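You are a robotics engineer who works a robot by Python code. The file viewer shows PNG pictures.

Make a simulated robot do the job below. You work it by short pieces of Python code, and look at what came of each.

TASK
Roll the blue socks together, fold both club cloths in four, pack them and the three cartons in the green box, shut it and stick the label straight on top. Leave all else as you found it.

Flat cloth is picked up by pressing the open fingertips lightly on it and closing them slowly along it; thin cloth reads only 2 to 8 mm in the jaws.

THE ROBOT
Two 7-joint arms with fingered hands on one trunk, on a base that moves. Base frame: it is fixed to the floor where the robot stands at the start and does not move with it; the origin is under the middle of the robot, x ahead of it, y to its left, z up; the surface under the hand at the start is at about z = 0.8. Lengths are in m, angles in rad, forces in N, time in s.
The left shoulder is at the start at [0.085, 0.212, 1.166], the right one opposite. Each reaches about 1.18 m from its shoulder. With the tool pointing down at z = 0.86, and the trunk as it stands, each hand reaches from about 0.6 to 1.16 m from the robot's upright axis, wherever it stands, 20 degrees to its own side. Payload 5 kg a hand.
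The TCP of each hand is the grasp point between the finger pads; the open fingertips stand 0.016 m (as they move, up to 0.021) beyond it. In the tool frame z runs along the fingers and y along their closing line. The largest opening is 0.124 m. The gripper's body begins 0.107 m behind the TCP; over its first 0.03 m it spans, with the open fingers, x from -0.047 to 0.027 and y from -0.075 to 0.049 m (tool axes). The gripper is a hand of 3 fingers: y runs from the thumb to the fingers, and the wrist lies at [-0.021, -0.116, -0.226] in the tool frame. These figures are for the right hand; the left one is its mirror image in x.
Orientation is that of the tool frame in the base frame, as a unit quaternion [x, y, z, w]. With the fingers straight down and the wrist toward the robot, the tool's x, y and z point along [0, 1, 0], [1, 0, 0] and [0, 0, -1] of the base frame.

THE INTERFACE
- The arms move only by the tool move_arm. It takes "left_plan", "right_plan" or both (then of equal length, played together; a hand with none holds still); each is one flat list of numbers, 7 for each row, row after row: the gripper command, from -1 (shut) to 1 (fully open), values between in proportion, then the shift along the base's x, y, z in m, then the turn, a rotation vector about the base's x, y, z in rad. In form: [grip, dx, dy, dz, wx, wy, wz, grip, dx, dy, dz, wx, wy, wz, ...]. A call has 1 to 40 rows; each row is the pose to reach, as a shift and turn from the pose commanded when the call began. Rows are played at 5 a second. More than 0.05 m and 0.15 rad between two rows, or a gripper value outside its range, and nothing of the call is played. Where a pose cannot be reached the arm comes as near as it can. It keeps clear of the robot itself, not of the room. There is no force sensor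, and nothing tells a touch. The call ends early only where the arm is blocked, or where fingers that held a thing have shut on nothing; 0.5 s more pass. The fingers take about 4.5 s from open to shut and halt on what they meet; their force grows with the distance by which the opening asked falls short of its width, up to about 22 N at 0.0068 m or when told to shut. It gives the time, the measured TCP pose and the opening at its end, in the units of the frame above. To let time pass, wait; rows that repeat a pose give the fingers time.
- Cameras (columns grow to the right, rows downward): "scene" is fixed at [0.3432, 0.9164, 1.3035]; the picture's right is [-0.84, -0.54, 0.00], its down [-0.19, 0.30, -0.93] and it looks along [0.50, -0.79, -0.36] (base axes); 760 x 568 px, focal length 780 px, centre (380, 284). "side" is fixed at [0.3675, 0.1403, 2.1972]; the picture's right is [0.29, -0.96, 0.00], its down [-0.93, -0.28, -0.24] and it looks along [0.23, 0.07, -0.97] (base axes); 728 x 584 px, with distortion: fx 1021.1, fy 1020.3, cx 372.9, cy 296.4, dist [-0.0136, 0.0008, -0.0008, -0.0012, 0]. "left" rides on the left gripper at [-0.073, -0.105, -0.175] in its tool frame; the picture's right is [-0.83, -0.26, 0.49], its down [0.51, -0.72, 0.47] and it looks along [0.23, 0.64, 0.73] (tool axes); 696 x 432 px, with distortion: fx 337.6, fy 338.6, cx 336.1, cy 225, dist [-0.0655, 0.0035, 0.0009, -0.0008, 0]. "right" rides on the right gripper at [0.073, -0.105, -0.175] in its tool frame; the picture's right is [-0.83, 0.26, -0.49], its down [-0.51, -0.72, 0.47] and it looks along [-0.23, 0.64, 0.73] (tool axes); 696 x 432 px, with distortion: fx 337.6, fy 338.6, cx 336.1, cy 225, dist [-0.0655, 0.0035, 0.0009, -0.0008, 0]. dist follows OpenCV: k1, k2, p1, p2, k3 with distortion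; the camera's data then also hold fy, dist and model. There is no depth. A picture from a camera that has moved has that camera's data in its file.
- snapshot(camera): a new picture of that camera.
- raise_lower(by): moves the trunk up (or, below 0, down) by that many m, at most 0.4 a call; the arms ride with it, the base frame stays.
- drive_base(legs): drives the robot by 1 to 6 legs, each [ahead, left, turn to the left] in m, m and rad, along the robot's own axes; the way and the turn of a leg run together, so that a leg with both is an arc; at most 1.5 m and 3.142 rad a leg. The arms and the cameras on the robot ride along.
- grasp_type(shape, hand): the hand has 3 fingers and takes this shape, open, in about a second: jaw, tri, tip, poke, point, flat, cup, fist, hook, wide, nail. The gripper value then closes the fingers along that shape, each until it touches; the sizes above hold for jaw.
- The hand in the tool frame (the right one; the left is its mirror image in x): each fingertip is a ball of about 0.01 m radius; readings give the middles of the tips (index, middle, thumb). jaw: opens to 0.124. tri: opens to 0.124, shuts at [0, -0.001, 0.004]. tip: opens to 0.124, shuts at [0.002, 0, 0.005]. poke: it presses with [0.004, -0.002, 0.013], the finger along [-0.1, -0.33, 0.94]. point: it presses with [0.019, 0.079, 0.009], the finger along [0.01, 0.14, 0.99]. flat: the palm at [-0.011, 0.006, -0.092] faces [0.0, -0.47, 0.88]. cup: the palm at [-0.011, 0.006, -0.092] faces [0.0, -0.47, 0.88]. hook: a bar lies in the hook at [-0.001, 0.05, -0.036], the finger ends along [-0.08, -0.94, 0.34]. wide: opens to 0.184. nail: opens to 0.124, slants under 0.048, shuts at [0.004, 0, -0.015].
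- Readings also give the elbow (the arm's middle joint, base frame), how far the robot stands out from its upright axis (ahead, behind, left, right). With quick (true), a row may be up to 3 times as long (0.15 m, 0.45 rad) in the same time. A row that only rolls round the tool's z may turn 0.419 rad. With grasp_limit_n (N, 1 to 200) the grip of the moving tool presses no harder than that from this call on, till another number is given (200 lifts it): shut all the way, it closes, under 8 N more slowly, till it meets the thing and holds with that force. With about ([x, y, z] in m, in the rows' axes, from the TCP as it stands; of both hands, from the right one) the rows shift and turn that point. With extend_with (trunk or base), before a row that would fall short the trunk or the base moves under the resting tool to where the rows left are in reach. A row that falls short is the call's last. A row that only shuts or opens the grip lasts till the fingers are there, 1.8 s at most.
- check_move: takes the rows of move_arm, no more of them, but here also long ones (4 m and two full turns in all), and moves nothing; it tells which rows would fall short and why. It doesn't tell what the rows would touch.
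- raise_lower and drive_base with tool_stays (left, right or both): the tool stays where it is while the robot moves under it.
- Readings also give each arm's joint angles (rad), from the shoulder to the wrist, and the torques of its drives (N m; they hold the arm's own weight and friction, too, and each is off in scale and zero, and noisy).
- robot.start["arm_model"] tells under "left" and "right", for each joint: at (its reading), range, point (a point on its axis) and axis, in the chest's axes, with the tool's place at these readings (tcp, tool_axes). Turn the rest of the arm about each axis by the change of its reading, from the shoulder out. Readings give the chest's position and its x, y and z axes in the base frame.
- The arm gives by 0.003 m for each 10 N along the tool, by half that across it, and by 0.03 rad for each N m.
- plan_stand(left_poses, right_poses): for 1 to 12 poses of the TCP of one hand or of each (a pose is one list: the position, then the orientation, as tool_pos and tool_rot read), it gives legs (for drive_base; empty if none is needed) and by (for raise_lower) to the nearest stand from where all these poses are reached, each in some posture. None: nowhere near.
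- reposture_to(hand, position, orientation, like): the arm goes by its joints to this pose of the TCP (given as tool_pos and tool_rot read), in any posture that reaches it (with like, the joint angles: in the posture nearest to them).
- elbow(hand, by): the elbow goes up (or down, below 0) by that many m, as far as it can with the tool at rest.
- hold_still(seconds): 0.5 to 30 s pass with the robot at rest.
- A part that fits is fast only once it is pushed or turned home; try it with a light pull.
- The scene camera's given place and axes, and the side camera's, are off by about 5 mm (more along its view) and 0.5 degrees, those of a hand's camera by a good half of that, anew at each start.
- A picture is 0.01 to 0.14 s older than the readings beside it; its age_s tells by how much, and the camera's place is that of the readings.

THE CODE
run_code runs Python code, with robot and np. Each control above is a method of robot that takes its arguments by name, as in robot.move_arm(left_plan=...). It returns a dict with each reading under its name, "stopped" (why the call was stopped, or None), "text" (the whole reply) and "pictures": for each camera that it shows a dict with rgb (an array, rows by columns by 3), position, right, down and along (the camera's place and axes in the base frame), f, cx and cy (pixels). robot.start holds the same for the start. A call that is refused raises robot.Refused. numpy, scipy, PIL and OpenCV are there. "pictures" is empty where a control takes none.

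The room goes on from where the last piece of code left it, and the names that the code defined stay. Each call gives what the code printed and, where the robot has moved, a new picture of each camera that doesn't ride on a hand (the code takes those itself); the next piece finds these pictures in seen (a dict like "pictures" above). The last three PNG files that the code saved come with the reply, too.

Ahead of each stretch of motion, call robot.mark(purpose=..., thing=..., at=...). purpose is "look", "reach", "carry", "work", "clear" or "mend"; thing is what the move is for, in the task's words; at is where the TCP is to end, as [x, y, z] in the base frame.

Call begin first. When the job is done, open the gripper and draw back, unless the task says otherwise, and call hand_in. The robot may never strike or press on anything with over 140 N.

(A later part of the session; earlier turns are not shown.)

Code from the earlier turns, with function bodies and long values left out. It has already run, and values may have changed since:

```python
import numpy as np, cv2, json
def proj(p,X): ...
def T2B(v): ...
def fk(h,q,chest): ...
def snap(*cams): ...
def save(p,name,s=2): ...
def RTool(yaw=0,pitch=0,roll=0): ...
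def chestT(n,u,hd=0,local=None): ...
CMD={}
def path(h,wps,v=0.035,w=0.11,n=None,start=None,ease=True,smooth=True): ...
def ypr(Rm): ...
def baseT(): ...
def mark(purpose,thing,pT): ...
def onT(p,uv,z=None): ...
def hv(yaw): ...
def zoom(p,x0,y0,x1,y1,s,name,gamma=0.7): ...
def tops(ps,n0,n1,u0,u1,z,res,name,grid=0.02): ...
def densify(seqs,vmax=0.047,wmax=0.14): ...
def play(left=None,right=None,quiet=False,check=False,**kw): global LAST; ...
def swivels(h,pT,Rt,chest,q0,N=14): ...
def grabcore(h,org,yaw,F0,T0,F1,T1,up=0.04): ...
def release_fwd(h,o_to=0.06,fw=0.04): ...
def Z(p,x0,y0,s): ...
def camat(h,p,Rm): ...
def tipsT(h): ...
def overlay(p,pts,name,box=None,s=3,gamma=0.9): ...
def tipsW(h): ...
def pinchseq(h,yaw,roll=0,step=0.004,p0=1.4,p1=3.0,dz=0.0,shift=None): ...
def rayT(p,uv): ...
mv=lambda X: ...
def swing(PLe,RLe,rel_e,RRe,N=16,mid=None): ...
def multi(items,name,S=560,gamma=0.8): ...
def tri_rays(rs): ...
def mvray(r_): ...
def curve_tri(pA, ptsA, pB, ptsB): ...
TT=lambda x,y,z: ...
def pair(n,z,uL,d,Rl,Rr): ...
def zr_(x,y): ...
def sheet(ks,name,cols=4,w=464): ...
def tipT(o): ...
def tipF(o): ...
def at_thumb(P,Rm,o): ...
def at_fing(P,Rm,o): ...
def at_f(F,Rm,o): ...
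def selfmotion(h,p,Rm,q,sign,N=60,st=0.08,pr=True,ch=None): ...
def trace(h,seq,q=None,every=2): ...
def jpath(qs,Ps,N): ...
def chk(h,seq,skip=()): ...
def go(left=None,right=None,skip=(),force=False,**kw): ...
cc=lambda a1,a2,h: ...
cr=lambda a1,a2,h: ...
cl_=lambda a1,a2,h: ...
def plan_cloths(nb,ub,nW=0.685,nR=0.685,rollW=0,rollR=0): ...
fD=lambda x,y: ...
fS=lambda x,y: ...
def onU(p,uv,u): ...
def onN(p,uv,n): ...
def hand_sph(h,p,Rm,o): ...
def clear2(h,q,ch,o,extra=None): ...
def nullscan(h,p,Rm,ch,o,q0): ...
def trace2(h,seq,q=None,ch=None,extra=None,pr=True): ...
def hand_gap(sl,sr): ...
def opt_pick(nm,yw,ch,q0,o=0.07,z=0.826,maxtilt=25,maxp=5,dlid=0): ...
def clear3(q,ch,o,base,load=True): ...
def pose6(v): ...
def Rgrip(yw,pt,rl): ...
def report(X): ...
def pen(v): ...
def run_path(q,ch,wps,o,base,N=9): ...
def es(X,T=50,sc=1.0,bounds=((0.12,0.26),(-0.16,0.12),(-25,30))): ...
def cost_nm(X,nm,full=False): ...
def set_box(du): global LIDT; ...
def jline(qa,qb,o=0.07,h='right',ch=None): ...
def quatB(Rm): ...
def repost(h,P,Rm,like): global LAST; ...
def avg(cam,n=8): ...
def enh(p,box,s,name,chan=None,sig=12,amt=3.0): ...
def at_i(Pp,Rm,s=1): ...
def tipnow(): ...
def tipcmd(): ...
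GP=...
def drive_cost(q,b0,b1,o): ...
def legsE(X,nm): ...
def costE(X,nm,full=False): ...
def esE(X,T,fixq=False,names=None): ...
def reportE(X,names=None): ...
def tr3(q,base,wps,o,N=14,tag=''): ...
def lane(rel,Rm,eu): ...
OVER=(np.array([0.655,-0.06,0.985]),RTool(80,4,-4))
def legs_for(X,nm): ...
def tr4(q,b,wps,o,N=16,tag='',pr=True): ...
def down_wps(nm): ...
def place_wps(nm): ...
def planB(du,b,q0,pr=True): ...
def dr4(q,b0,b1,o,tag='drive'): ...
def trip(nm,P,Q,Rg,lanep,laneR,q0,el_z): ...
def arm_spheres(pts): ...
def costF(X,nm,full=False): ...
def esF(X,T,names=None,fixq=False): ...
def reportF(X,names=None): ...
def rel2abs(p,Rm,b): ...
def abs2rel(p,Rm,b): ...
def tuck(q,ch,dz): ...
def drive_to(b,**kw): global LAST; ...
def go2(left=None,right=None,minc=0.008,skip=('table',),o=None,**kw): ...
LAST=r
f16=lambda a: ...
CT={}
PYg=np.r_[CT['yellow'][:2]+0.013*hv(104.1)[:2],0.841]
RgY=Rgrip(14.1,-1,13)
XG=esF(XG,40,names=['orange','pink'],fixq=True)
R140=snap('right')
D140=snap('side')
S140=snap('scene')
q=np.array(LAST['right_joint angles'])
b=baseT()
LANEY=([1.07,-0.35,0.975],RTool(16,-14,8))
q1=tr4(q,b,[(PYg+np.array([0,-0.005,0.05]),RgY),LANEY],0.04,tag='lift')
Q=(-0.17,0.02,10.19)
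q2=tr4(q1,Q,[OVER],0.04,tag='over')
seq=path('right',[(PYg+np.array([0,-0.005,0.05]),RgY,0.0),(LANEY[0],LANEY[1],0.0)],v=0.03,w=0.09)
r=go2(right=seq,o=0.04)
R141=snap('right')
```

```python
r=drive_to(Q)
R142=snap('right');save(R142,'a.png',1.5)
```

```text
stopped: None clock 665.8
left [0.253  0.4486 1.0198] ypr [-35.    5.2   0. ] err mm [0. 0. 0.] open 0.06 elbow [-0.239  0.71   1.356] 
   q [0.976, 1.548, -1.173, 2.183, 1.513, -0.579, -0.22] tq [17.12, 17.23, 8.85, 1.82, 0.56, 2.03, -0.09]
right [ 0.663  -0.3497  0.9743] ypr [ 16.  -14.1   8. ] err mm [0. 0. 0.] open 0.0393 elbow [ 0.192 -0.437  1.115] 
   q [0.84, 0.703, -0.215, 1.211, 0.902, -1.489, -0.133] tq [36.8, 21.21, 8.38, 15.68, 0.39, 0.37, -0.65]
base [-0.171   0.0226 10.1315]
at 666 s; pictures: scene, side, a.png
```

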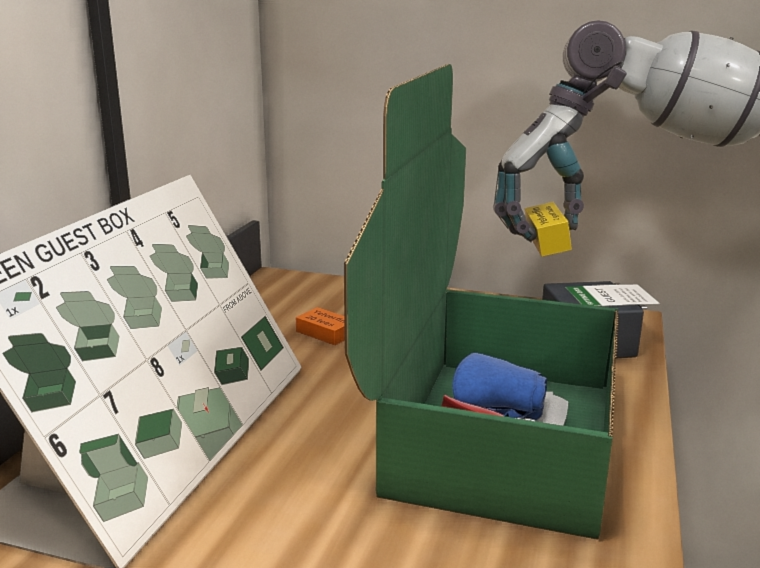

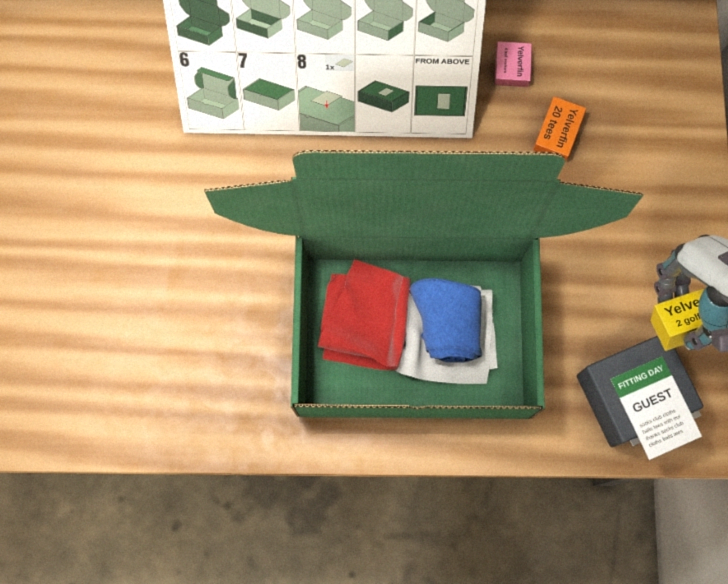

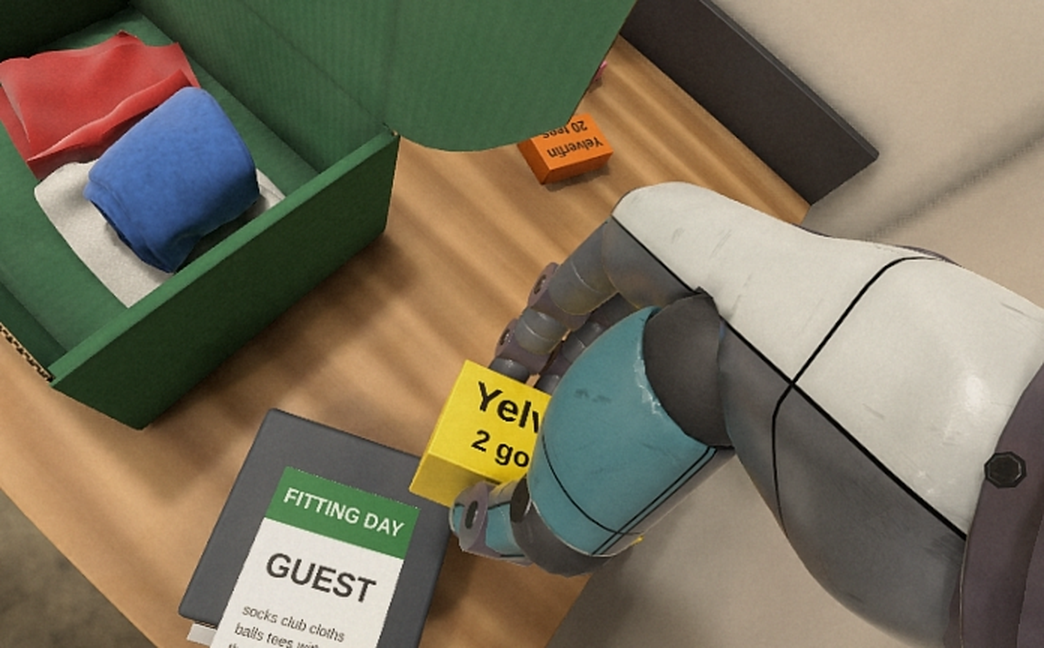

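```python
D142=snap('side');S142=snap('scene')
q=np.array(LAST['right_joint angles']);b=baseT()
for yw,pt,rl,n_,u_ in [(0,0,13,0.70,0.04),(0,6,13,0.705,0.04),(0,10,13,0.71,0.04),(0,14,13,0.715,0.04),(0,10,13,0.72,0.04),(0,-5,13,0.70,0.04)]:
    Rp=Rgrip(yw,pt,rl)
    print(yw,pt,rl,n_,u_)
    q2=tr4(q,b,[([0.67,-0.1,0.985],Rgrip(5,pt/2,10)),([n_-0.01,u_,0.95],Rp)],0.04,tag='over')
    q3=tr4(q2,b,[([n_,u_,0.853],Rp)],0.06,tag='place')
tops([D142],0.54,0.80,-0.2,0.15,0.84,0.0004,'a.png')
zoom(R142,0,0,260,260,3.5,'b.png')
```

```text
0 0 13 0.7 0.04
    over [ 0.81  0.26 -0.4   1.42  0.32 -1.29  0.61] elb [ 0.2  -0.24  1.03] err 0.0 marg 0.53 q6 -1.29 {'lid': 0.016, 'wall': 0.049, 'bR': 0.047, 'load': 0.054}
    place [ 0.77  0.23 -0.42  1.25  0.29 -1.1   0.59] elb [ 0.19 -0.23  1.02] err 0.0 marg 0.64 q6 -1.1 {'lid': 0.001, 'bL': 0.06, 'load': 0.044}
0 6 13 0.705 0.04
    over [ 0.77  0.26 -0.39  1.46  0.24 -1.2   0.61] elb [ 0.19 -0.24  1.02] err 0.0 marg 0.53 q6 -1.2 {'lid': 0.016, 'wall': 0.049, 'bR': 0.049, 'load': 0.048}
    place [ 0.72  0.23 -0.41  1.29  0.22 -1.01  0.6 ] elb [ 0.17 -0.23  1.  ] err 0.0 marg 0.63 q6 -1.01 {'lid': 0.0, 'bL': 0.06, 'load': 0.038}
0 10 13 0.71 0.04
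    over [ 0.74  0.25 -0.38  1.48  0.2  -1.14  0.61] elb [ 0.18 -0.24  1.01] err 0.0 marg 0.54 q6 -1.14 {'lid': 0.014, 'wall': 0.048, 'bR': 0.049, 'load': 0.043}
    place [ 0.7   0.23 -0.4   1.31  0.17 -0.94  0.61] elb [ 0.16 -0.23  1.  ] err 0.0 marg 0.63 q6 -0.94 {'lid': -0.001, 'bF': 0.057, 'bL': 0.06, 'load': 0.033}
0 14 13 0.715 0.04
    over [ 0.71  0.24 -0.37  1.49  0.15 -1.07  0.61] elb [ 0.17 -0.24  1.  ] err 0.0 marg 0.54 q6 -1.07 {'lid': 0.012, 'wall': 0.048, 'bR': 0.05, 'load': 0.038}
    place [ 0.67  0.22 -0.39  1.31  0.11 -0.87  0.61] elb [ 0.16 -0.23  0.99] err 0.0 marg 0.62 q6 -0.87 {'lid': -0.003, 'bF': 0.047, 'bL': 0.06, 'load': 0.028}
0 10 13 0.72 0.04
    over [ 0.76  0.25 -0.38  1.44  0.2  -1.12  0.6 ] elb [ 0.19 -0.23  1.01] err 0.0 marg 0.54 q6 -1.12 {'lid': 0.004, 'wall': 0.048, 'bR': 0.049, 'load': 0.033}
    place [ 0.72  0.22 -0.4   1.27  0.17 -0.92  0.6 ] elb [ 0.17 -0.22  1.  ] err 0.0 marg 0.62 q6 -0.92 {'lid': -0.011, 'bL': 0.06, 'load': 0.023}
0 -5 13 0.7 0.04
    over [ 0.86  0.26 -0.41  1.36  0.37 -1.35  0.61] elb [ 0.22 -0.23  1.05] err 0.0 marg 0.53 q6 -1.35 {'lid': 0.012, 'wall': 0.05, 'bR': 0.046, 'load': 0.054}
    place [ 0.81  0.23 -0.43  1.19  0.35 -1.16  0.57] elb [ 0.21 -0.22  1.03] err 0.0 marg 0.63 q6 -1.16 {'lid': -0.003, 'bL': 0.06, 'load': 0.044}
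at 666 s; pictures: _t.png, a.png, b.png
```

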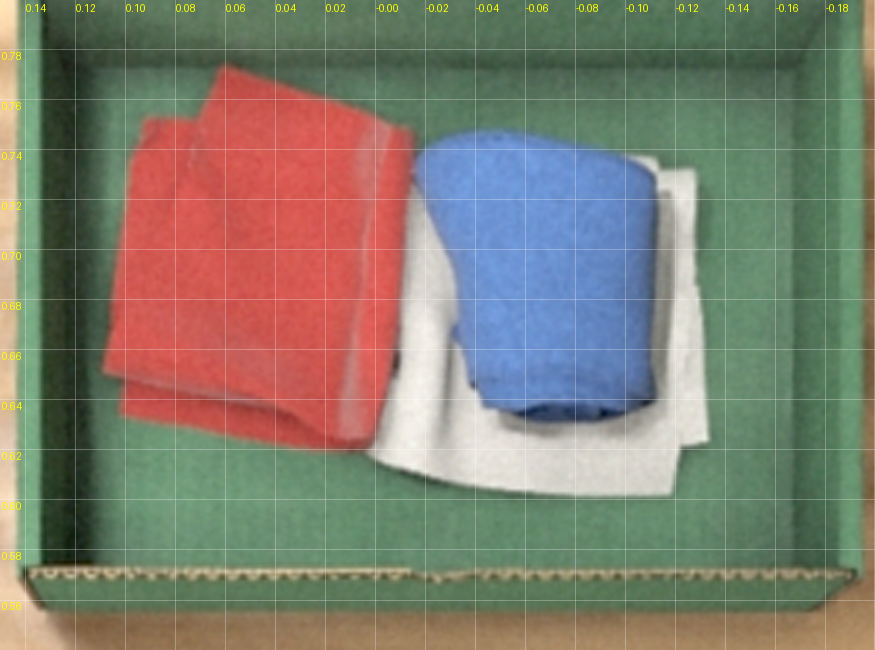

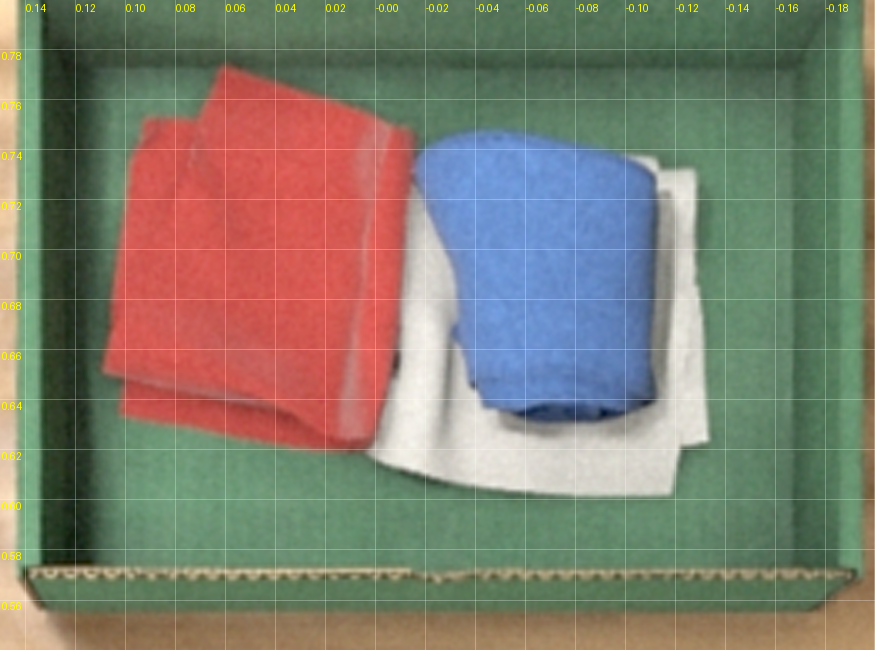

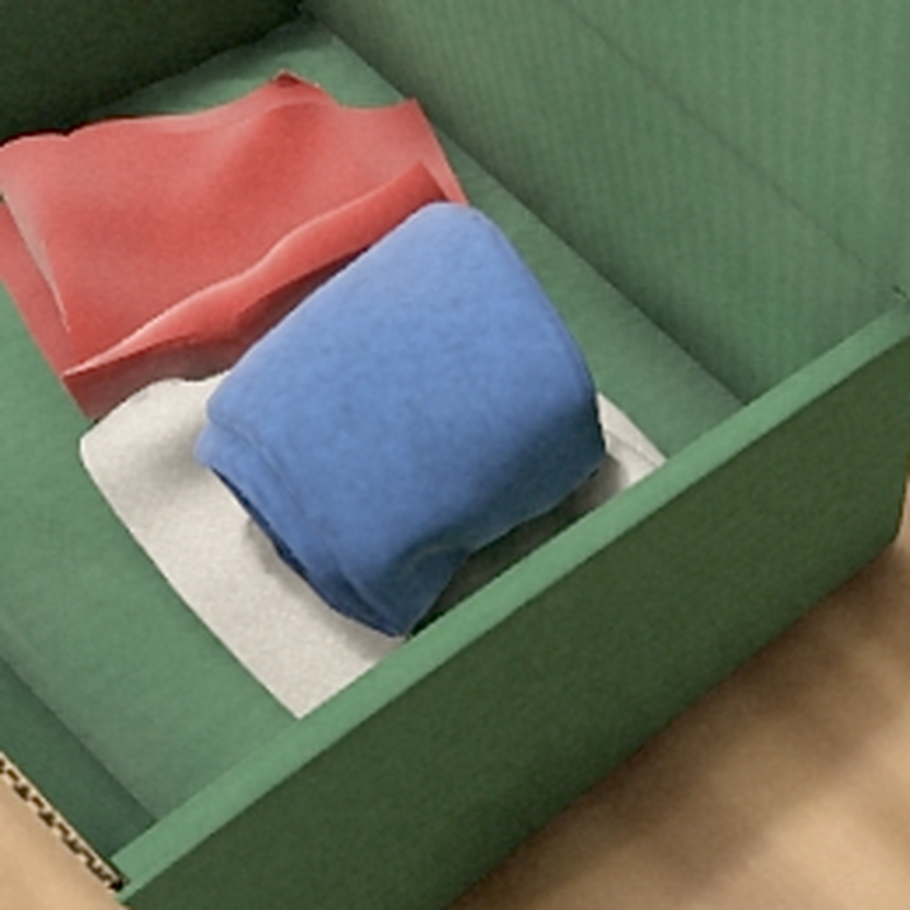

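```python
RpY=Rgrip(0,3,13)
mark('carry','yellow carton',[0.692,0.048,0.853])
seq=path('right',[([0.662,-0.14,0.985],Rgrip(7,-3,11),0.0),([0.675,0.03,0.965],Rgrip(1,2,13),0.0),([0.690,0.066,0.885],RpY,0.0)],v=0.04,w=0.1)
r=go2(right=seq,o=0.04)
R143=snap('right');save(R143,'a.png',1.5)
```

```text
right q [ 0.75  0.23 -0.44  1.35  0.23 -1.13  0.65] elbow [ 0.19 -0.22  1.01] err 0.0 margin 0.53 q6max -1.13 {'lid': 0.018, 'wall': 0.048, 'disp': 0.065, 'bF': 0.063, 'bR': 0.047, 'bL': 0.034}
stopped: None clock 669.3
left [0.2529 0.4484 1.0207] ypr [-35.    5.3   0.1] err mm [-0.2 -0.2  0.9] open 0.06 elbow [-0.239  0.71   1.356] 
   q [0.976, 1.548, -1.171, 2.183, 1.513, -0.579, -0.22] tq [16.04, 15.85, 9.75, 1.67, 0.55, 1.97, -0.13]
right [0.6896 0.066  0.8858] ypr [ 0.6  3.2 12.9] err mm [-0.4  0.   0.8] open 0.0387 elbow [ 0.184 -0.219  1.008] 
   q [0.747, 0.216, -0.429, 1.356, 0.222, -1.138, 0.639] tq [37.97, 0.29, 4.2, 18.64, -0.5, 1.11, -0.65]
at 669 s; pictures: scene, side, a.png
```

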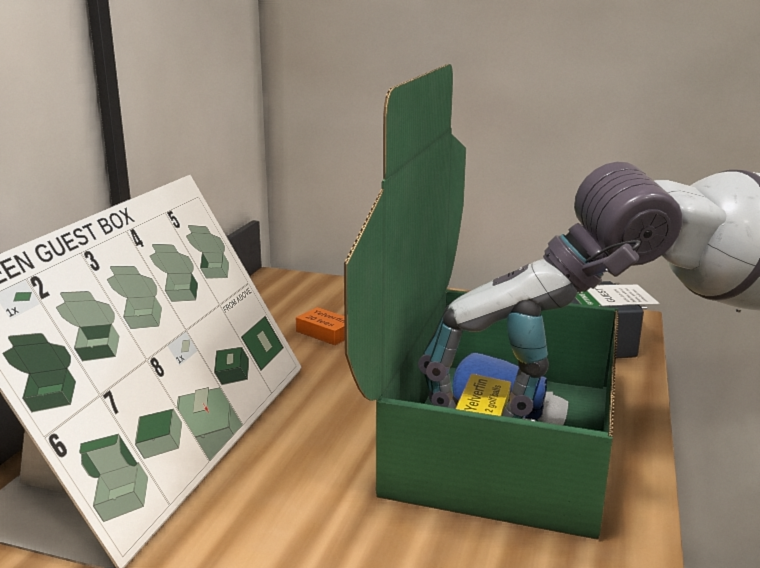

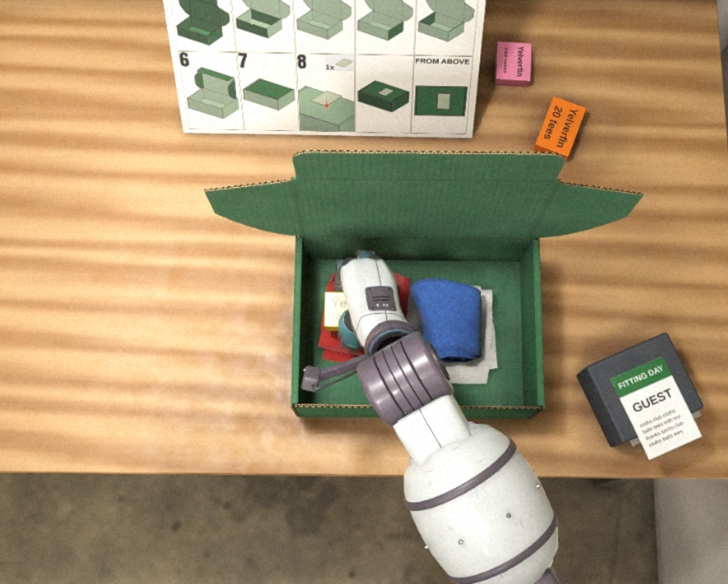

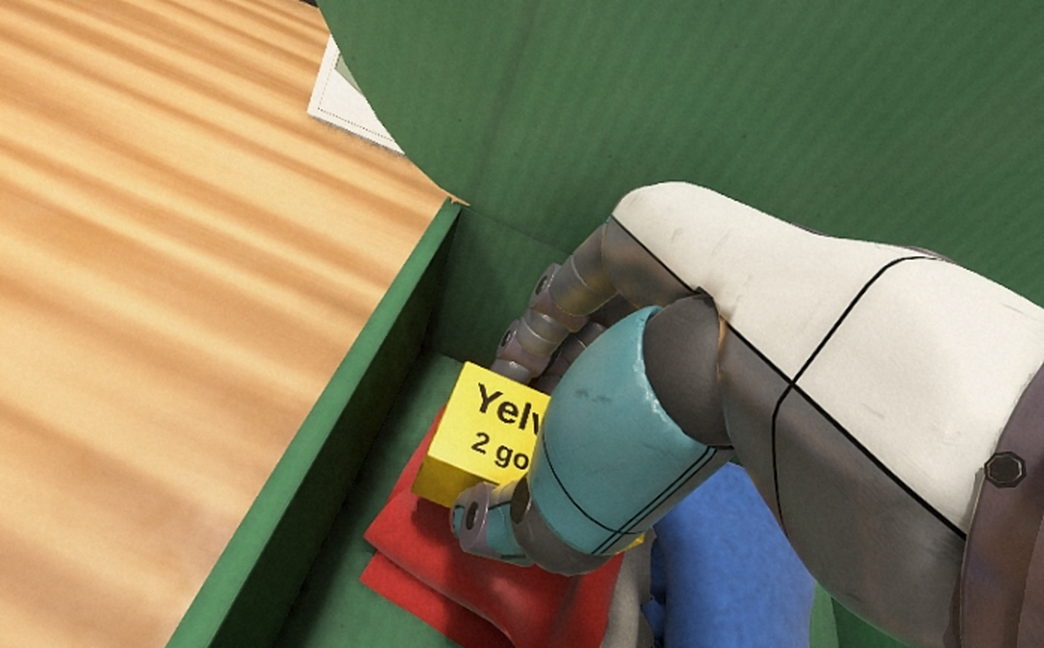

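```python
print(onT(seen['side'],(367,250),0.93))
seq=path('right',[([0.693,0.060,0.868],RpY,0.0),([0.695,0.047,0.858],RpY,0.0),([0.695,0.047,0.853],RpY,0.0)],n=4)
r=go2(right=seq,o=0.04)
R144=snap('right');save(R144,'a.png',1.5)
```

```text
[0.7607 0.0426 0.93  ]
  right q [ 0.73  0.23 -0.42  1.3   0.24 -1.07  0.61] elbow [ 0.18 -0.23  1.  ] err 0.0001 margin 0.62 q6max -1.07 {'lid': 0.013, 'bF': 0.062, 'bL': 0.036}
stopped: None clock 670.6
left [0.2526 0.4487 1.02  ] ypr [-34.8   5.3   0. ] err mm [-0.4  0.1  0.2] open 0.06 elbow [-0.239  0.71   1.356] 
   q [0.976, 1.548, -1.173, 2.183, 1.513, -0.579, -0.22] tq [15.2, 16.21, 9.7, 1.85, 0.41, 2.08, -0.17]
right [0.6951 0.0476 0.8537] ypr [ 0.6  3.2 12.9] err mm [0.1 0.6 0.7] open 0.0387 elbow [ 0.178 -0.227  1.004] 
   q [0.73, 0.229, -0.421, 1.306, 0.236, -1.068, 0.614] tq [38.17, 1.76, 4.11, 18.09, -0.58, 0.75, -0.66]
at 671 s; pictures: scene, side, a.png
```

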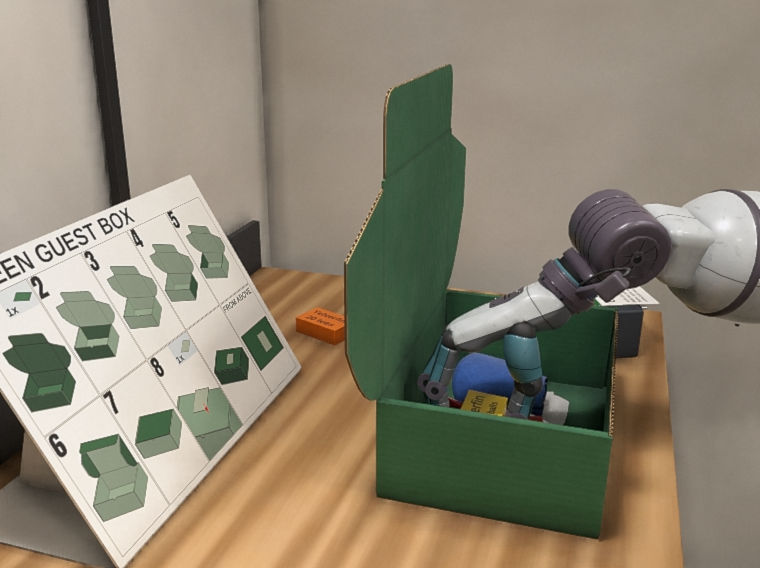

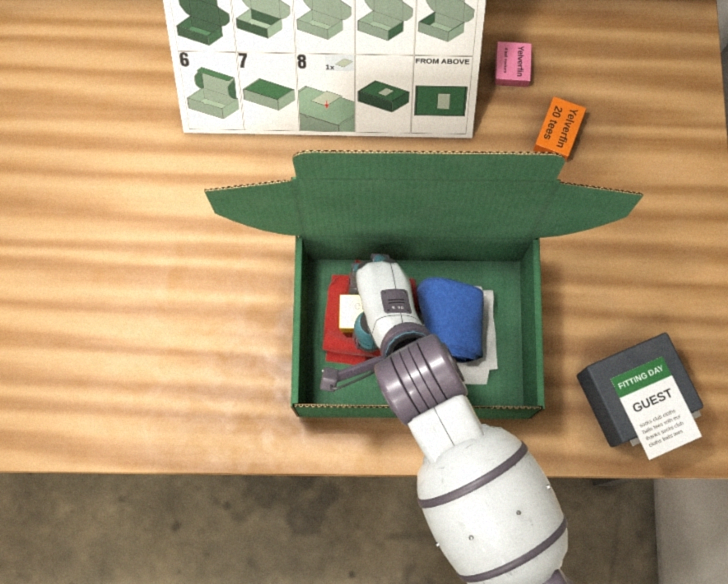

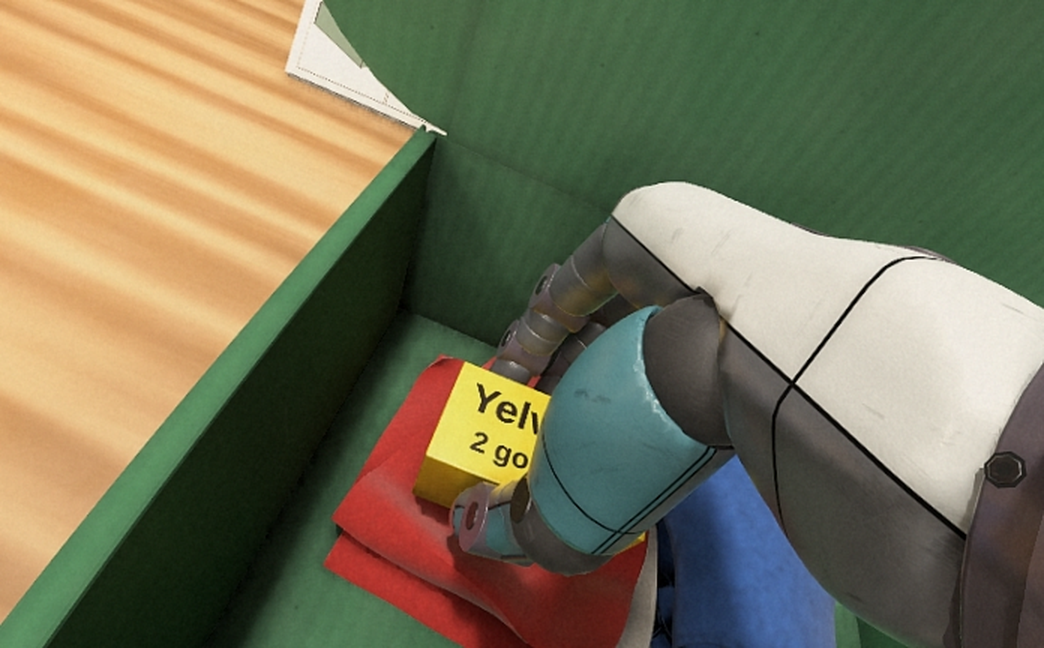

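```python
q=np.array(LAST['right_joint angles']);b=baseT()
UP=([0.685,0.04,0.965],RpY)
qu=tr4(q,b,[([0.693,0.047,0.89],RpY),UP],0.056,tag='up')
qo=tr4(qu,b,[OVER],0.056,tag='over')
XG['Q']=b.copy();XG['q']=qo
XG['orange'][4]-=0.02
XG=esF(XG,50,names=['orange'],fixq=True);reportF(XG,['orange'])
```

```text
up [ 0.79  0.26 -0.39  1.48  0.28 -1.28  0.62] elb [ 0.2  -0.24  1.02] err 0.0 marg 0.63 q6 -1.08 {'lid': 0.011, 'bF': 0.059, 'bL': 0.051, 'load': 0.051}
    over [ 0.95  0.53 -0.49  1.27  1.28 -1.38 -0.97] elb [ 0.24 -0.35  1.11] err 0.0 marg 0.63 q6 -1.17 {'lid': 0.019, 'load': 0.058}
2520 {'orange': 5.9} 1.8
Q [-0.171  0.023 10.131] [ 0.95  0.53 -0.49  1.27  1.28 -1.38 -0.97] elbow [ 0.24 -0.35  1.11]
orange [5.0, 12.41, 0.02, 0.02, 0.7, -0.36, 0.98, 11.28, 48.98, 12.7, 0.18, 0.03] 0.52 2.87
     out 0.65 [ 0.33  0.51  0.22  1.48  1.24 -0.39 -0.54] {'lid': 0.046, 'wall': 0.044, 'disp': 0.048, 'q6': 0.049}
     drv 0.44 [ 0.33  0.51  0.22  1.48  1.24 -0.39 -0.54] {'lid': 0.045, 'wall': 0.046, 'disp': 0.048, 'q6': 0.049}
     pick 0.12 [ 0.84  0.61 -0.4   0.88  1.48 -1.4  -1.18] {'lid': 0.048, 'wall': 0.048, 'disp': 0.048, 'q6': 0.049}
at 671 s; pictures: none, as the robot has not moved
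```

```python
gO=GP['orange'];RgO=Rgrip(69,5,12)
for lane in [([0.665,-0.35,0.975],RTool(16,-14,8)),([0.68,-0.35,0.975],RTool(16,0,8)),([0.69,-0.355,0.98],RTool(16,15,8)),([0.70,-0.355,0.98],RTool(16,30,10)),([0.70,-0.33,0.975],RTool(35,5,8))]:
  print(lane[0],ypr(lane[1]))
  ql=tr4(qu,b,[([0.67,-0.12,0.985],RTool(8,0,10)),lane],0.068,tag='lane')
  for pn in (0.15,0.19):
    bp=(pn,0.025,10.13)
    dr4(ql,b,bp,0.068,tag='drv %.2f'%pn)
    qp=tr4(ql,bp,[(gO['P']+[0.02,0.02,0.045],RgO),(gO['P'],RgO)],0.068,tag='pick')
```

```text
[0.665, -0.35, 0.975] [ 16. -14.   8.]
    lane [ 0.85  0.7  -0.22  1.19  0.91 -1.48 -0.14] elb [ 0.19 -0.44  1.12] err 0.0 marg 0.53 q6 -1.3 {'lid': 0.018, 'wall': 0.044, 'bR': 0.047}
    drv 0.15 tcp [ 0.99 -0.35  0.98] {'lid': 0.035, 'wall': 0.044, 'load': 0.028}
    pick [ 0.93  0.5  -0.25  0.7   1.29 -1.47 -1.27] elb [ 0.55 -0.34  1.1 ] err 0.0003 marg 0.52 q6 -1.44 {'lid': 0.015, 'board': 0.037, 'wall': 0.055}
    drv 0.19 tcp [ 1.03 -0.35  0.98] {'lid': 0.036, 'wall': 0.044, 'load': 0.03}
    pick [ 0.78  0.55 -0.22  0.94  1.32 -1.47 -1.17] elb [ 0.55 -0.37  1.07] err 0.0003 marg 0.51 q6 -1.45 {'lid': 0.026, 'board': 0.037, 'wall': 0.054}
[0.68, -0.35, 0.975] [16. -0.  8.]
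    lane [ 0.71  0.72 -0.13  1.32  0.94 -1.25 -0.14] elb [ 0.15 -0.45  1.09] err 0.0 marg 0.67 q6 -1.25 {'lid': 0.018, 'wall': 0.028, 'bR': 0.05}
    drv 0.15 tcp [ 1.   -0.35  0.98] {'lid': 0.038, 'wall': 0.028, 'load': 0.03}
    pick [ 0.93  0.51 -0.28  0.7   1.32 -1.45 -1.27] elb [ 0.55 -0.35  1.1 ] err 0.0003 marg 0.53 q6 -1.26 {'lid': 0.017, 'board': 0.038, 'wall': 0.038}
    drv 0.19 tcp [ 1.04 -0.35  0.98] {'lid': 0.038, 'wall': 0.028, 'load': 0.029}
    pick [ 0.78  0.57 -0.25  0.94  1.36 -1.46 -1.16] elb [ 0.55 -0.38  1.07] err 0.0003 marg 0.53 q6 -1.26 {'lid': 0.029, 'board': 0.037, 'wall': 0.038}
[0.69, -0.355, 0.98] [16. 15.  8.]
    lane [ 0.56  0.73 -0.03  1.42  0.98 -0.98 -0.16] elb [ 0.11 -0.47  1.06] err 0.0 marg 0.67 q6 -0.98 {'lid': 0.019, 'wall': 0.014, 'bR': 0.05}
    drv 0.15 tcp [ 1.01 -0.35  0.98] {'lid': 0.047, 'wall': 0.014, 'load': 0.031}
    pick [ 0.94  0.53 -0.34  0.7   1.38 -1.43 -1.27] elb [ 0.55 -0.35  1.11] err 0.0003 marg 0.55 q6 -1.01 {'lid': 0.019, 'board': 0.037, 'wall': 0.023}
    drv 0.19 tcp [ 1.05 -0.35  0.98] {'lid': 0.046, 'wall': 0.014, 'load': 0.031}
    pick [ 0.79  0.59 -0.31  0.94  1.41 -1.43 -1.16] elb [ 0.55 -0.39  1.08] err 0.0003 marg 0.55 q6 -1.01 {'lid': 0.033, 'board': 0.038, 'wall': 0.023}
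[0.7, -0.355, 0.98] [16. 30. 10.]
    lane [ 0.44  0.72  0.02  1.45  1.1  -0.67 -0.25] elb [ 0.07 -0.47  1.04] err 0.0 marg 0.67 q6 -0.67 {'lid': 0.019, 'wall': 0.012, 'disp': 0.054, 'bR': 0.047}
    drv 0.15 tcp [ 1.02 -0.35  0.98] {'lid': 0.052, 'wall': 0.012, 'disp': 0.054, 'load': 0.031}
    pick [ 0.95  0.56 -0.43  0.7   1.46 -1.4  -1.26] elb [ 0.56 -0.36  1.11] err 0.0003 marg 0.58 q6 -0.72 {'lid': 0.023, 'board': 0.037, 'wall': 0.016}
    drv 0.19 tcp [ 1.06 -0.35  0.98] {'lid': 0.052, 'wall': 0.012, 'disp': 0.054, 'load': 0.032}
    pick [ 0.81  0.63 -0.4   0.94  1.49 -1.39 -1.15] elb [ 0.55 -0.4   1.09] err 0.0 marg 0.59 q6 -0.72 {'lid': 0.039, 'board': 0.037, 'wall': 0.015}
[0.7, -0.33, 0.975] [35.  5.  8.]
    lane [ 0.81  0.69 -0.16  1.15  1.16 -1.26 -0.56] elb [ 0.18 -0.44  1.11] err 0.0 marg 0.67 q6 -1.24 {'lid': 0.009, 'wall': 0.035, 'bR': 0.051, 'load': 0.053}
    drv 0.15 tcp [ 1.02 -0.33  0.98] {'lid': 0.003, 'wall': 0.035, 'load': 0.014}
    pick [ 0.93  0.52 -0.29  0.7   1.33 -1.45 -1.27] elb [ 0.55 -0.35  1.1 ] err 0.0003 marg 0.53 q6 -1.27 {'lid': 0.017, 'board': 0.037, 'wall': 0.05}
    drv 0.19 tcp [ 1.06 -0.33  0.98] {'lid': 0.003, 'wall': 0.035, 'load': 0.015}
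    pick [ 0.79  0.57 -0.26  0.94  1.36 -1.45 -1.16] elb [ 0.55 -0.38  1.07] err 0.0003 marg 0.53 q6 -1.27 {'lid': 0.029, 'board': 0.037, 'wall': 0.049}
at 671 s; pictures: none, as the robot has not moved
```

```python
mark('clear','yellow carton',[0.685,0.04,0.965])
P0=CMD['right'][0].copy()
seq=[(P0,RpY,0.056)]+path('right',[([0.693,0.047,0.89],RpY,0.056)],n=2,start=(P0,RpY,0.056))
r=go2(right=seq)
print(r['right_opening'])
LANE=([0.665,-0.35,0.975],RTool(16,-14,8))
mark('reach','orange carton',GP['orange']['P'])
seq=path('right',[([0.683,0.03,0.96],RpY,0.056),([0.668,-0.13,0.985],RTool(8,-4,10),0.068),(LANE[0],LANE[1],0.068)],v=0.045,w=0.11)
r=go2(right=seq)
R145=snap('right');save(R145,'a.png',1.5)
```

```text
right q [ 0.75  0.24 -0.41  1.37  0.25 -1.14  0.62] elbow [ 0.18 -0.23  1.01] err 0.0 margin 0.63 q6max -1.07 {'lid': 0.009, 'bF': 0.06, 'bL': 0.053}
stopped: None clock 673.0
left [0.2525 0.4484 1.0199] ypr [-35.    5.2   0. ] err mm [-0.5 -0.2  0.1] open 0.06 elbow [-0.239  0.71   1.356] 
   q [0.976, 1.548, -1.173, 2.183, 1.513, -0.579, -0.22] tq [15.84, 15.95, 9.11, 2.23, 0.29, 1.94, -0.08]
right [0.692  0.0467 0.8906] ypr [ 0.6  3.3 12.9] err mm [-1.  -0.3  0.6] open 0.0549 elbow [ 0.184 -0.234  1.01 ] 
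   q [0.745, 0.246, -0.424, 1.372, 0.25, -1.14, 0.628] tq [38.52, 1.52, 5.08, 17.54, -0.37, 0.8, -0.71]
0.0549
  right q [ 0.85  0.71 -0.22  1.2   0.91 -1.48 -0.14] elbow [ 0.19 -0.44  1.12] err 0.0 margin 0.52 q6max -1.2 {'lid': 0.014, 'wall': 0.043, 'disp': 0.064, 'bF': 0.068, 'bR': 0.045, 'bL': 0.055}
stopped: None clock 676.4
left [0.2527 0.4483 1.02  ] ypr [-35.    5.2   0. ] err mm [-0.3 -0.2  0.2] open 0.06 elbow [-0.239  0.71   1.356] 
   q [0.974, 1.546, -1.173, 2.182, 1.513, -0.579, -0.22] tq [16.39, 16.57, 9.49, 1.28, 0.34, 1.97, -0.12]
right [ 0.6646 -0.3497  0.9745] ypr [ 15.8 -14.    8.2] err mm [-0.4  0.3 -0.5] open 0.0672 elbow [ 0.193 -0.436  1.117] 
   q [0.843, 0.703, -0.216, 1.203, 0.906, -1.484, -0.133] tq [36.22, 21.96, 7.59, 15.29, 0.34, 0.38, -0.75]
at 676 s; pictures: scene, side, a.png
```

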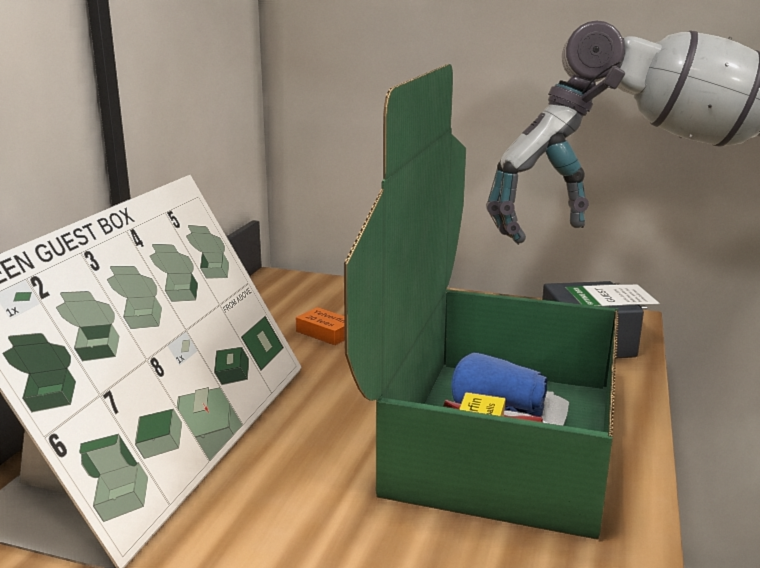

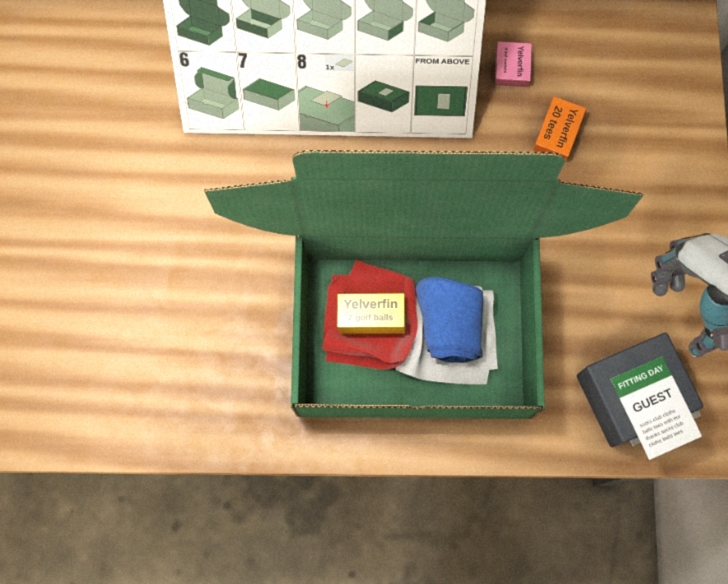

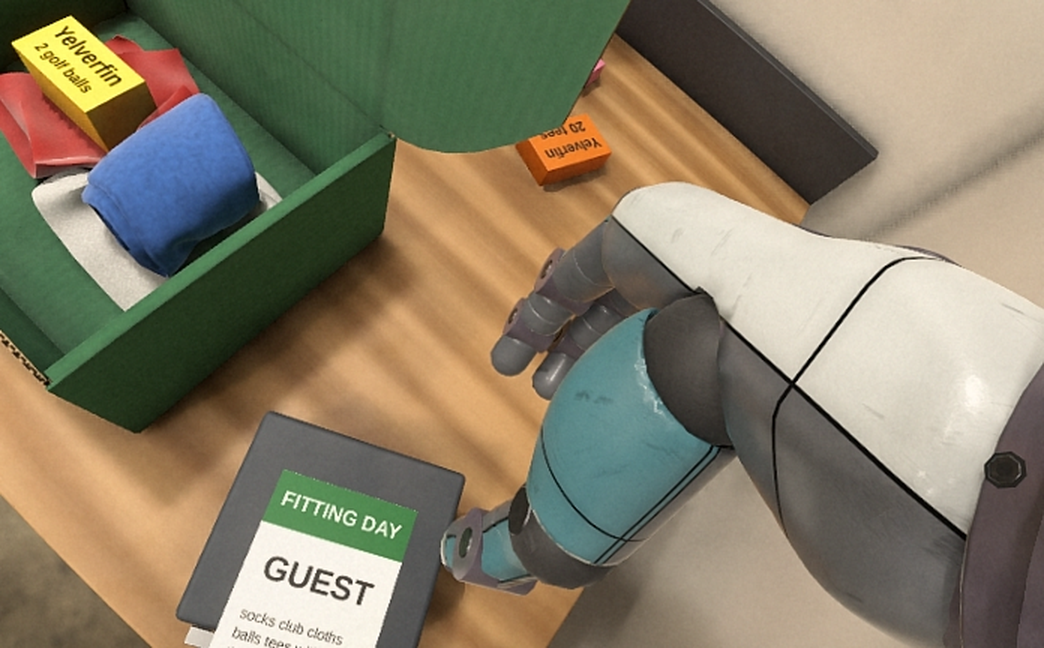

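```python
D145=seen['side'];q=np.array(LAST['right_joint angles']);b=baseT()
tops([D145],0.54,0.80,-0.2,0.15,0.866,0.0004,'a.png')
for pn in (0.20,0.22):
  for rl in (6,12):
    RgO=Rgrip(69,4,rl)
    bp=(pn,0.022,10.13)
    dr4(q,b,bp,0.068,tag='drv %.2f'%pn)
    qp=tr4(q,bp,[(gO['P']+[0.015,0.005,0.05],RgO),(gO['P'],RgO)],0.068,tag='pick rl%d'%rl)
RpO=Rgrip(90,4,10)
q2=tr4(q,b,[([0.645,-0.1,0.985],Rgrip(65,2,8)),([0.627,0.03,0.94],RpO)],0.05,tag='over')
q3=tr4(q2,b,[([0.625,0.035,0.84],RpO)],0.066,tag='place')
```

```text
drv 0.20 tcp [ 1.03 -0.35  0.97] {'lid': 0.036, 'wall': 0.043, 'load': 0.03}
    pick rl6 [ 0.69  0.58 -0.22  1.11  1.3  -1.39 -1.13] elb [ 0.53 -0.4   1.05] err 0.0003 marg 0.53 q6 -1.39 {'lid': 0.03, 'board': 0.052, 'wall': 0.048}
    drv 0.20 tcp [ 1.03 -0.35  0.97] {'lid': 0.036, 'wall': 0.043, 'load': 0.03}
    pick rl12 [ 0.75  0.56 -0.22  0.99  1.31 -1.47 -1.13] elb [ 0.55 -0.38  1.06] err 0.0003 marg 0.49 q6 -1.47 {'lid': 0.034, 'board': 0.052, 'wall': 0.048}
    drv 0.22 tcp [ 1.05 -0.35  0.97] {'lid': 0.035, 'wall': 0.043, 'load': 0.031}
    pick rl6 [ 0.63  0.6  -0.2   1.19  1.31 -1.39 -1.09] elb [ 0.53 -0.41  1.04] err 0.0003 marg 0.53 q6 -1.39 {'lid': 0.035, 'board': 0.051, 'wall': 0.046}
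    drv 0.22 tcp [ 1.05 -0.35  0.97] {'lid': 0.035, 'wall': 0.043, 'load': 0.031}
    pick rl12 [ 0.69  0.58 -0.2   1.08  1.33 -1.47 -1.09] elb [ 0.55 -0.39  1.05] err 0.0003 marg 0.49 q6 -1.47 {'lid': 0.039, 'board': 0.052, 'wall': 0.047}
    over [ 1.02  0.29 -0.45  0.97  1.26 -1.59 -1.08] elb [ 0.27 -0.24  1.11] err 0.0 marg 0.41 q6 -1.48 {'lid': 0.023, 'wall': 0.05, 'bF': 0.05, 'bR': 0.047, 'bL': 0.046}
    place [ 0.99  0.24 -0.47  0.78  1.23 -1.48 -1.25] elb [ 0.26 -0.22  1.09] err 0.0001 marg 0.42 q6 -1.48 {'lid': 0.023, 'bF': 0.044, 'bL': 0.013}
at 676 s; pictures: _t.png, a.png
```

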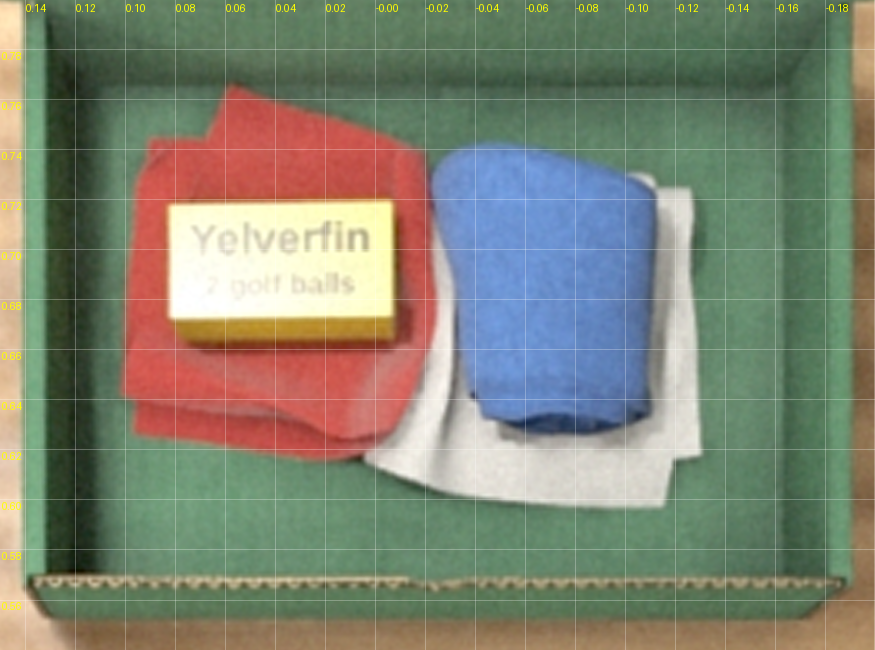

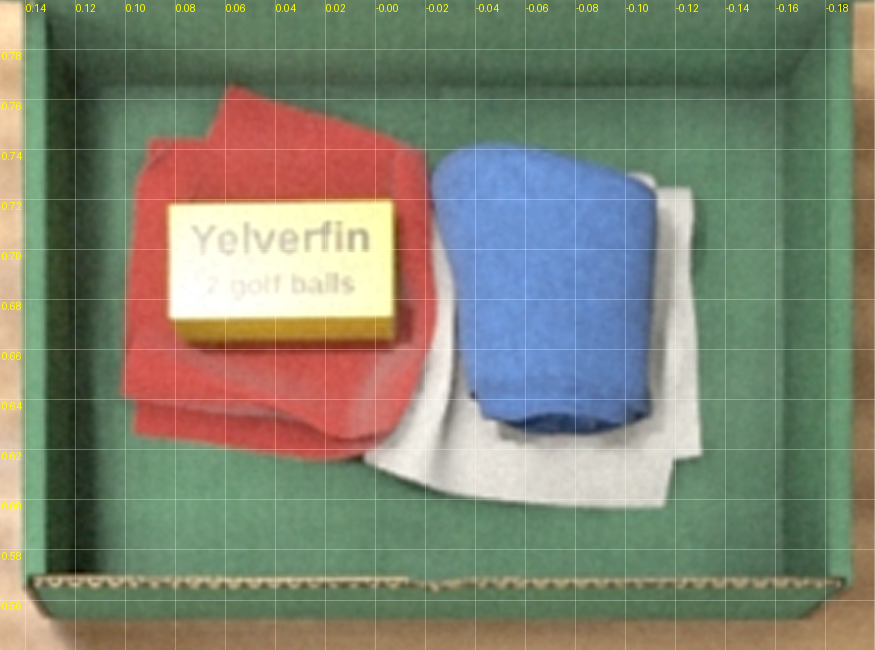

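```python
RgO=Rgrip(69,4,8)
mark('reach','orange carton',gO['P'])
r=drive_to((0.22,0.022,10.13))
seq=path('right',[(gO['P']+[0.012,0.0,0.06],RgO,0.068)],v=0.04,w=0.12)
r=go2(right=seq)
R146=snap('right');save(R146,'a.png',1.5)
```

```text
stopped: None clock 679.5
left [0.6417 0.449  1.0204] ypr [-34.8   5.3   0. ] err mm [0. 0. 0.] open 0.06 elbow [0.15  0.711 1.356] 
   q [0.974, 1.546, -1.173, 2.182, 1.513, -0.579, -0.22] tq [15.3, 15.69, 9.29, 2.02, 0.39, 2.05, -0.12]
right [ 1.0543 -0.3489  0.9761] ypr [ 15.9 -13.9   8.1] err mm [0. 0. 0.] open 0.0672 elbow [ 0.582 -0.436  1.117] 
   q [0.845, 0.703, -0.216, 1.204, 0.904, -1.485, -0.133] tq [35.93, 21.19, 7.88, 14.74, 0.39, 0.36, -0.74]
base [ 0.2233  0.0217 10.1888]
  right q [ 0.7   0.62 -0.2   1.21  1.32 -1.48 -1.02] elbow [ 0.55 -0.41  1.06] err 0.0 margin 0.53 q6max -1.43 {'lid': 0.045, 'board': 0.059, 'wall': 0.044, 'back': 0.068}
stopped: None clock 681.9
left [0.6418 0.4491 1.0205] ypr [-34.8   5.3   0.1] err mm [0.1 0.1 0.1] open 0.06 elbow [0.15  0.711 1.356] 
   q [0.974, 1.546, -1.173, 2.182, 1.513, -0.579, -0.22] tq [15.5, 16.34, 9.24, 1.23, 0.33, 2.05, -0.2]
right [ 0.9876 -0.2364  0.8895] ypr [69.7  4.2  8.1] err mm [0.2 0.7 0.5] open 0.0672 elbow [ 0.549 -0.41   1.061] 
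   q [0.696, 0.62, -0.195, 1.21, 1.323, -1.482, -1.018] tq [33.97, 19.63, 7.1, 14.89, 1.23, -0.2, -0.76]
at 682 s; pictures: scene, side, a.png
```

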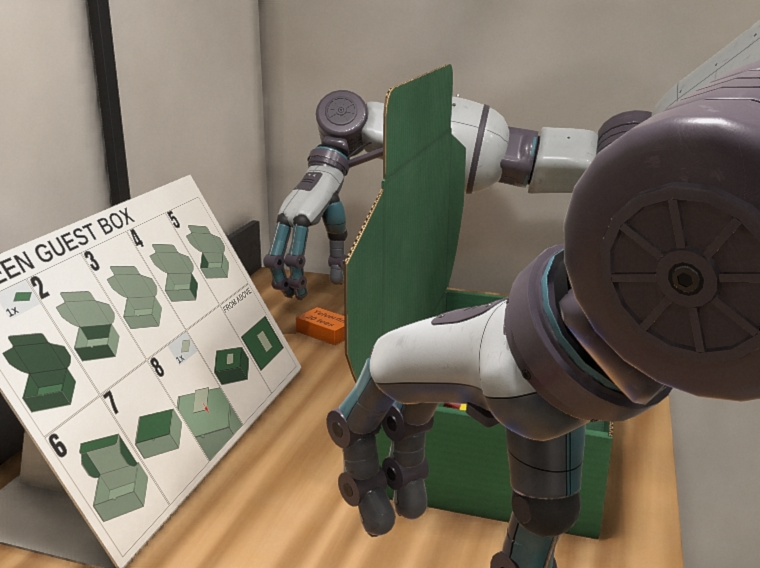

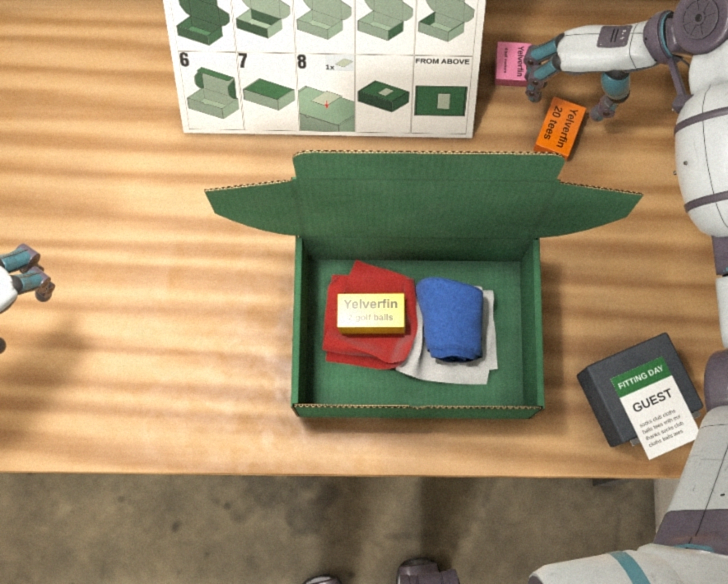

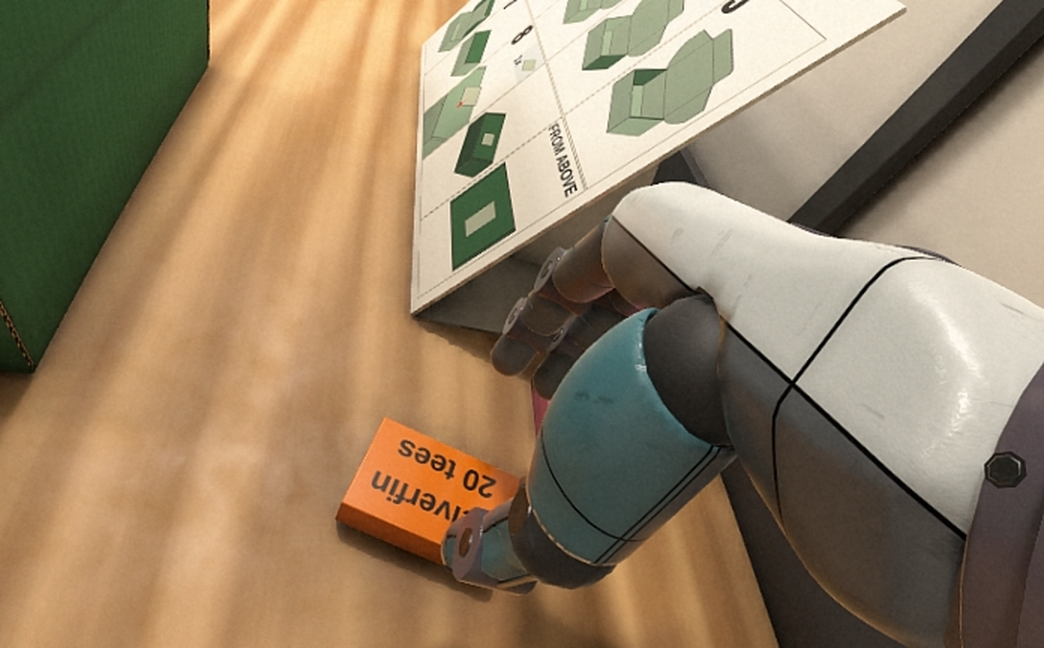

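```python
zoom(R146,210,260,370,400,6,'a.png')
def cornersT(c,yw,L,W):
    d=np.array([np.cos(np.radians(yw)),np.sin(np.radians(yw)),0]);e=np.array([-d[1],d[0],0])
    return [np.array(c)+a*W/2*d+b_*L/2*e for a,b_ in((1,1),(-1,1),(-1,-1),(1,-1))]
for X_ in cornersT(CT['orange'],69,0.079,0.049): print(np.round(X_,4),np.round(proj(R146,T2B(X_)),1))
for uv in [(385/1.5,418/1.5),(341/1.5,503/1.5)]: print(onT(R146,uv,0.834))
print(onT(R146,(336/1.5,519/1.5),0.809))
```

```text
[ 0.9473 -0.2     0.834 ] [259.5 279.1]
[ 0.9297 -0.2458  0.834 ] [231.6 336.1]
[ 1.0035 -0.2741  0.834 ] [335.3 380.2]
[ 1.0211 -0.2284  0.834 ] [349.8 320.2]
[ 0.9451 -0.1999  0.834 ]
[ 0.9269 -0.2455  0.834 ]
[ 0.9281 -0.2445  0.809 ]
at 682 s; pictures: a.png
```

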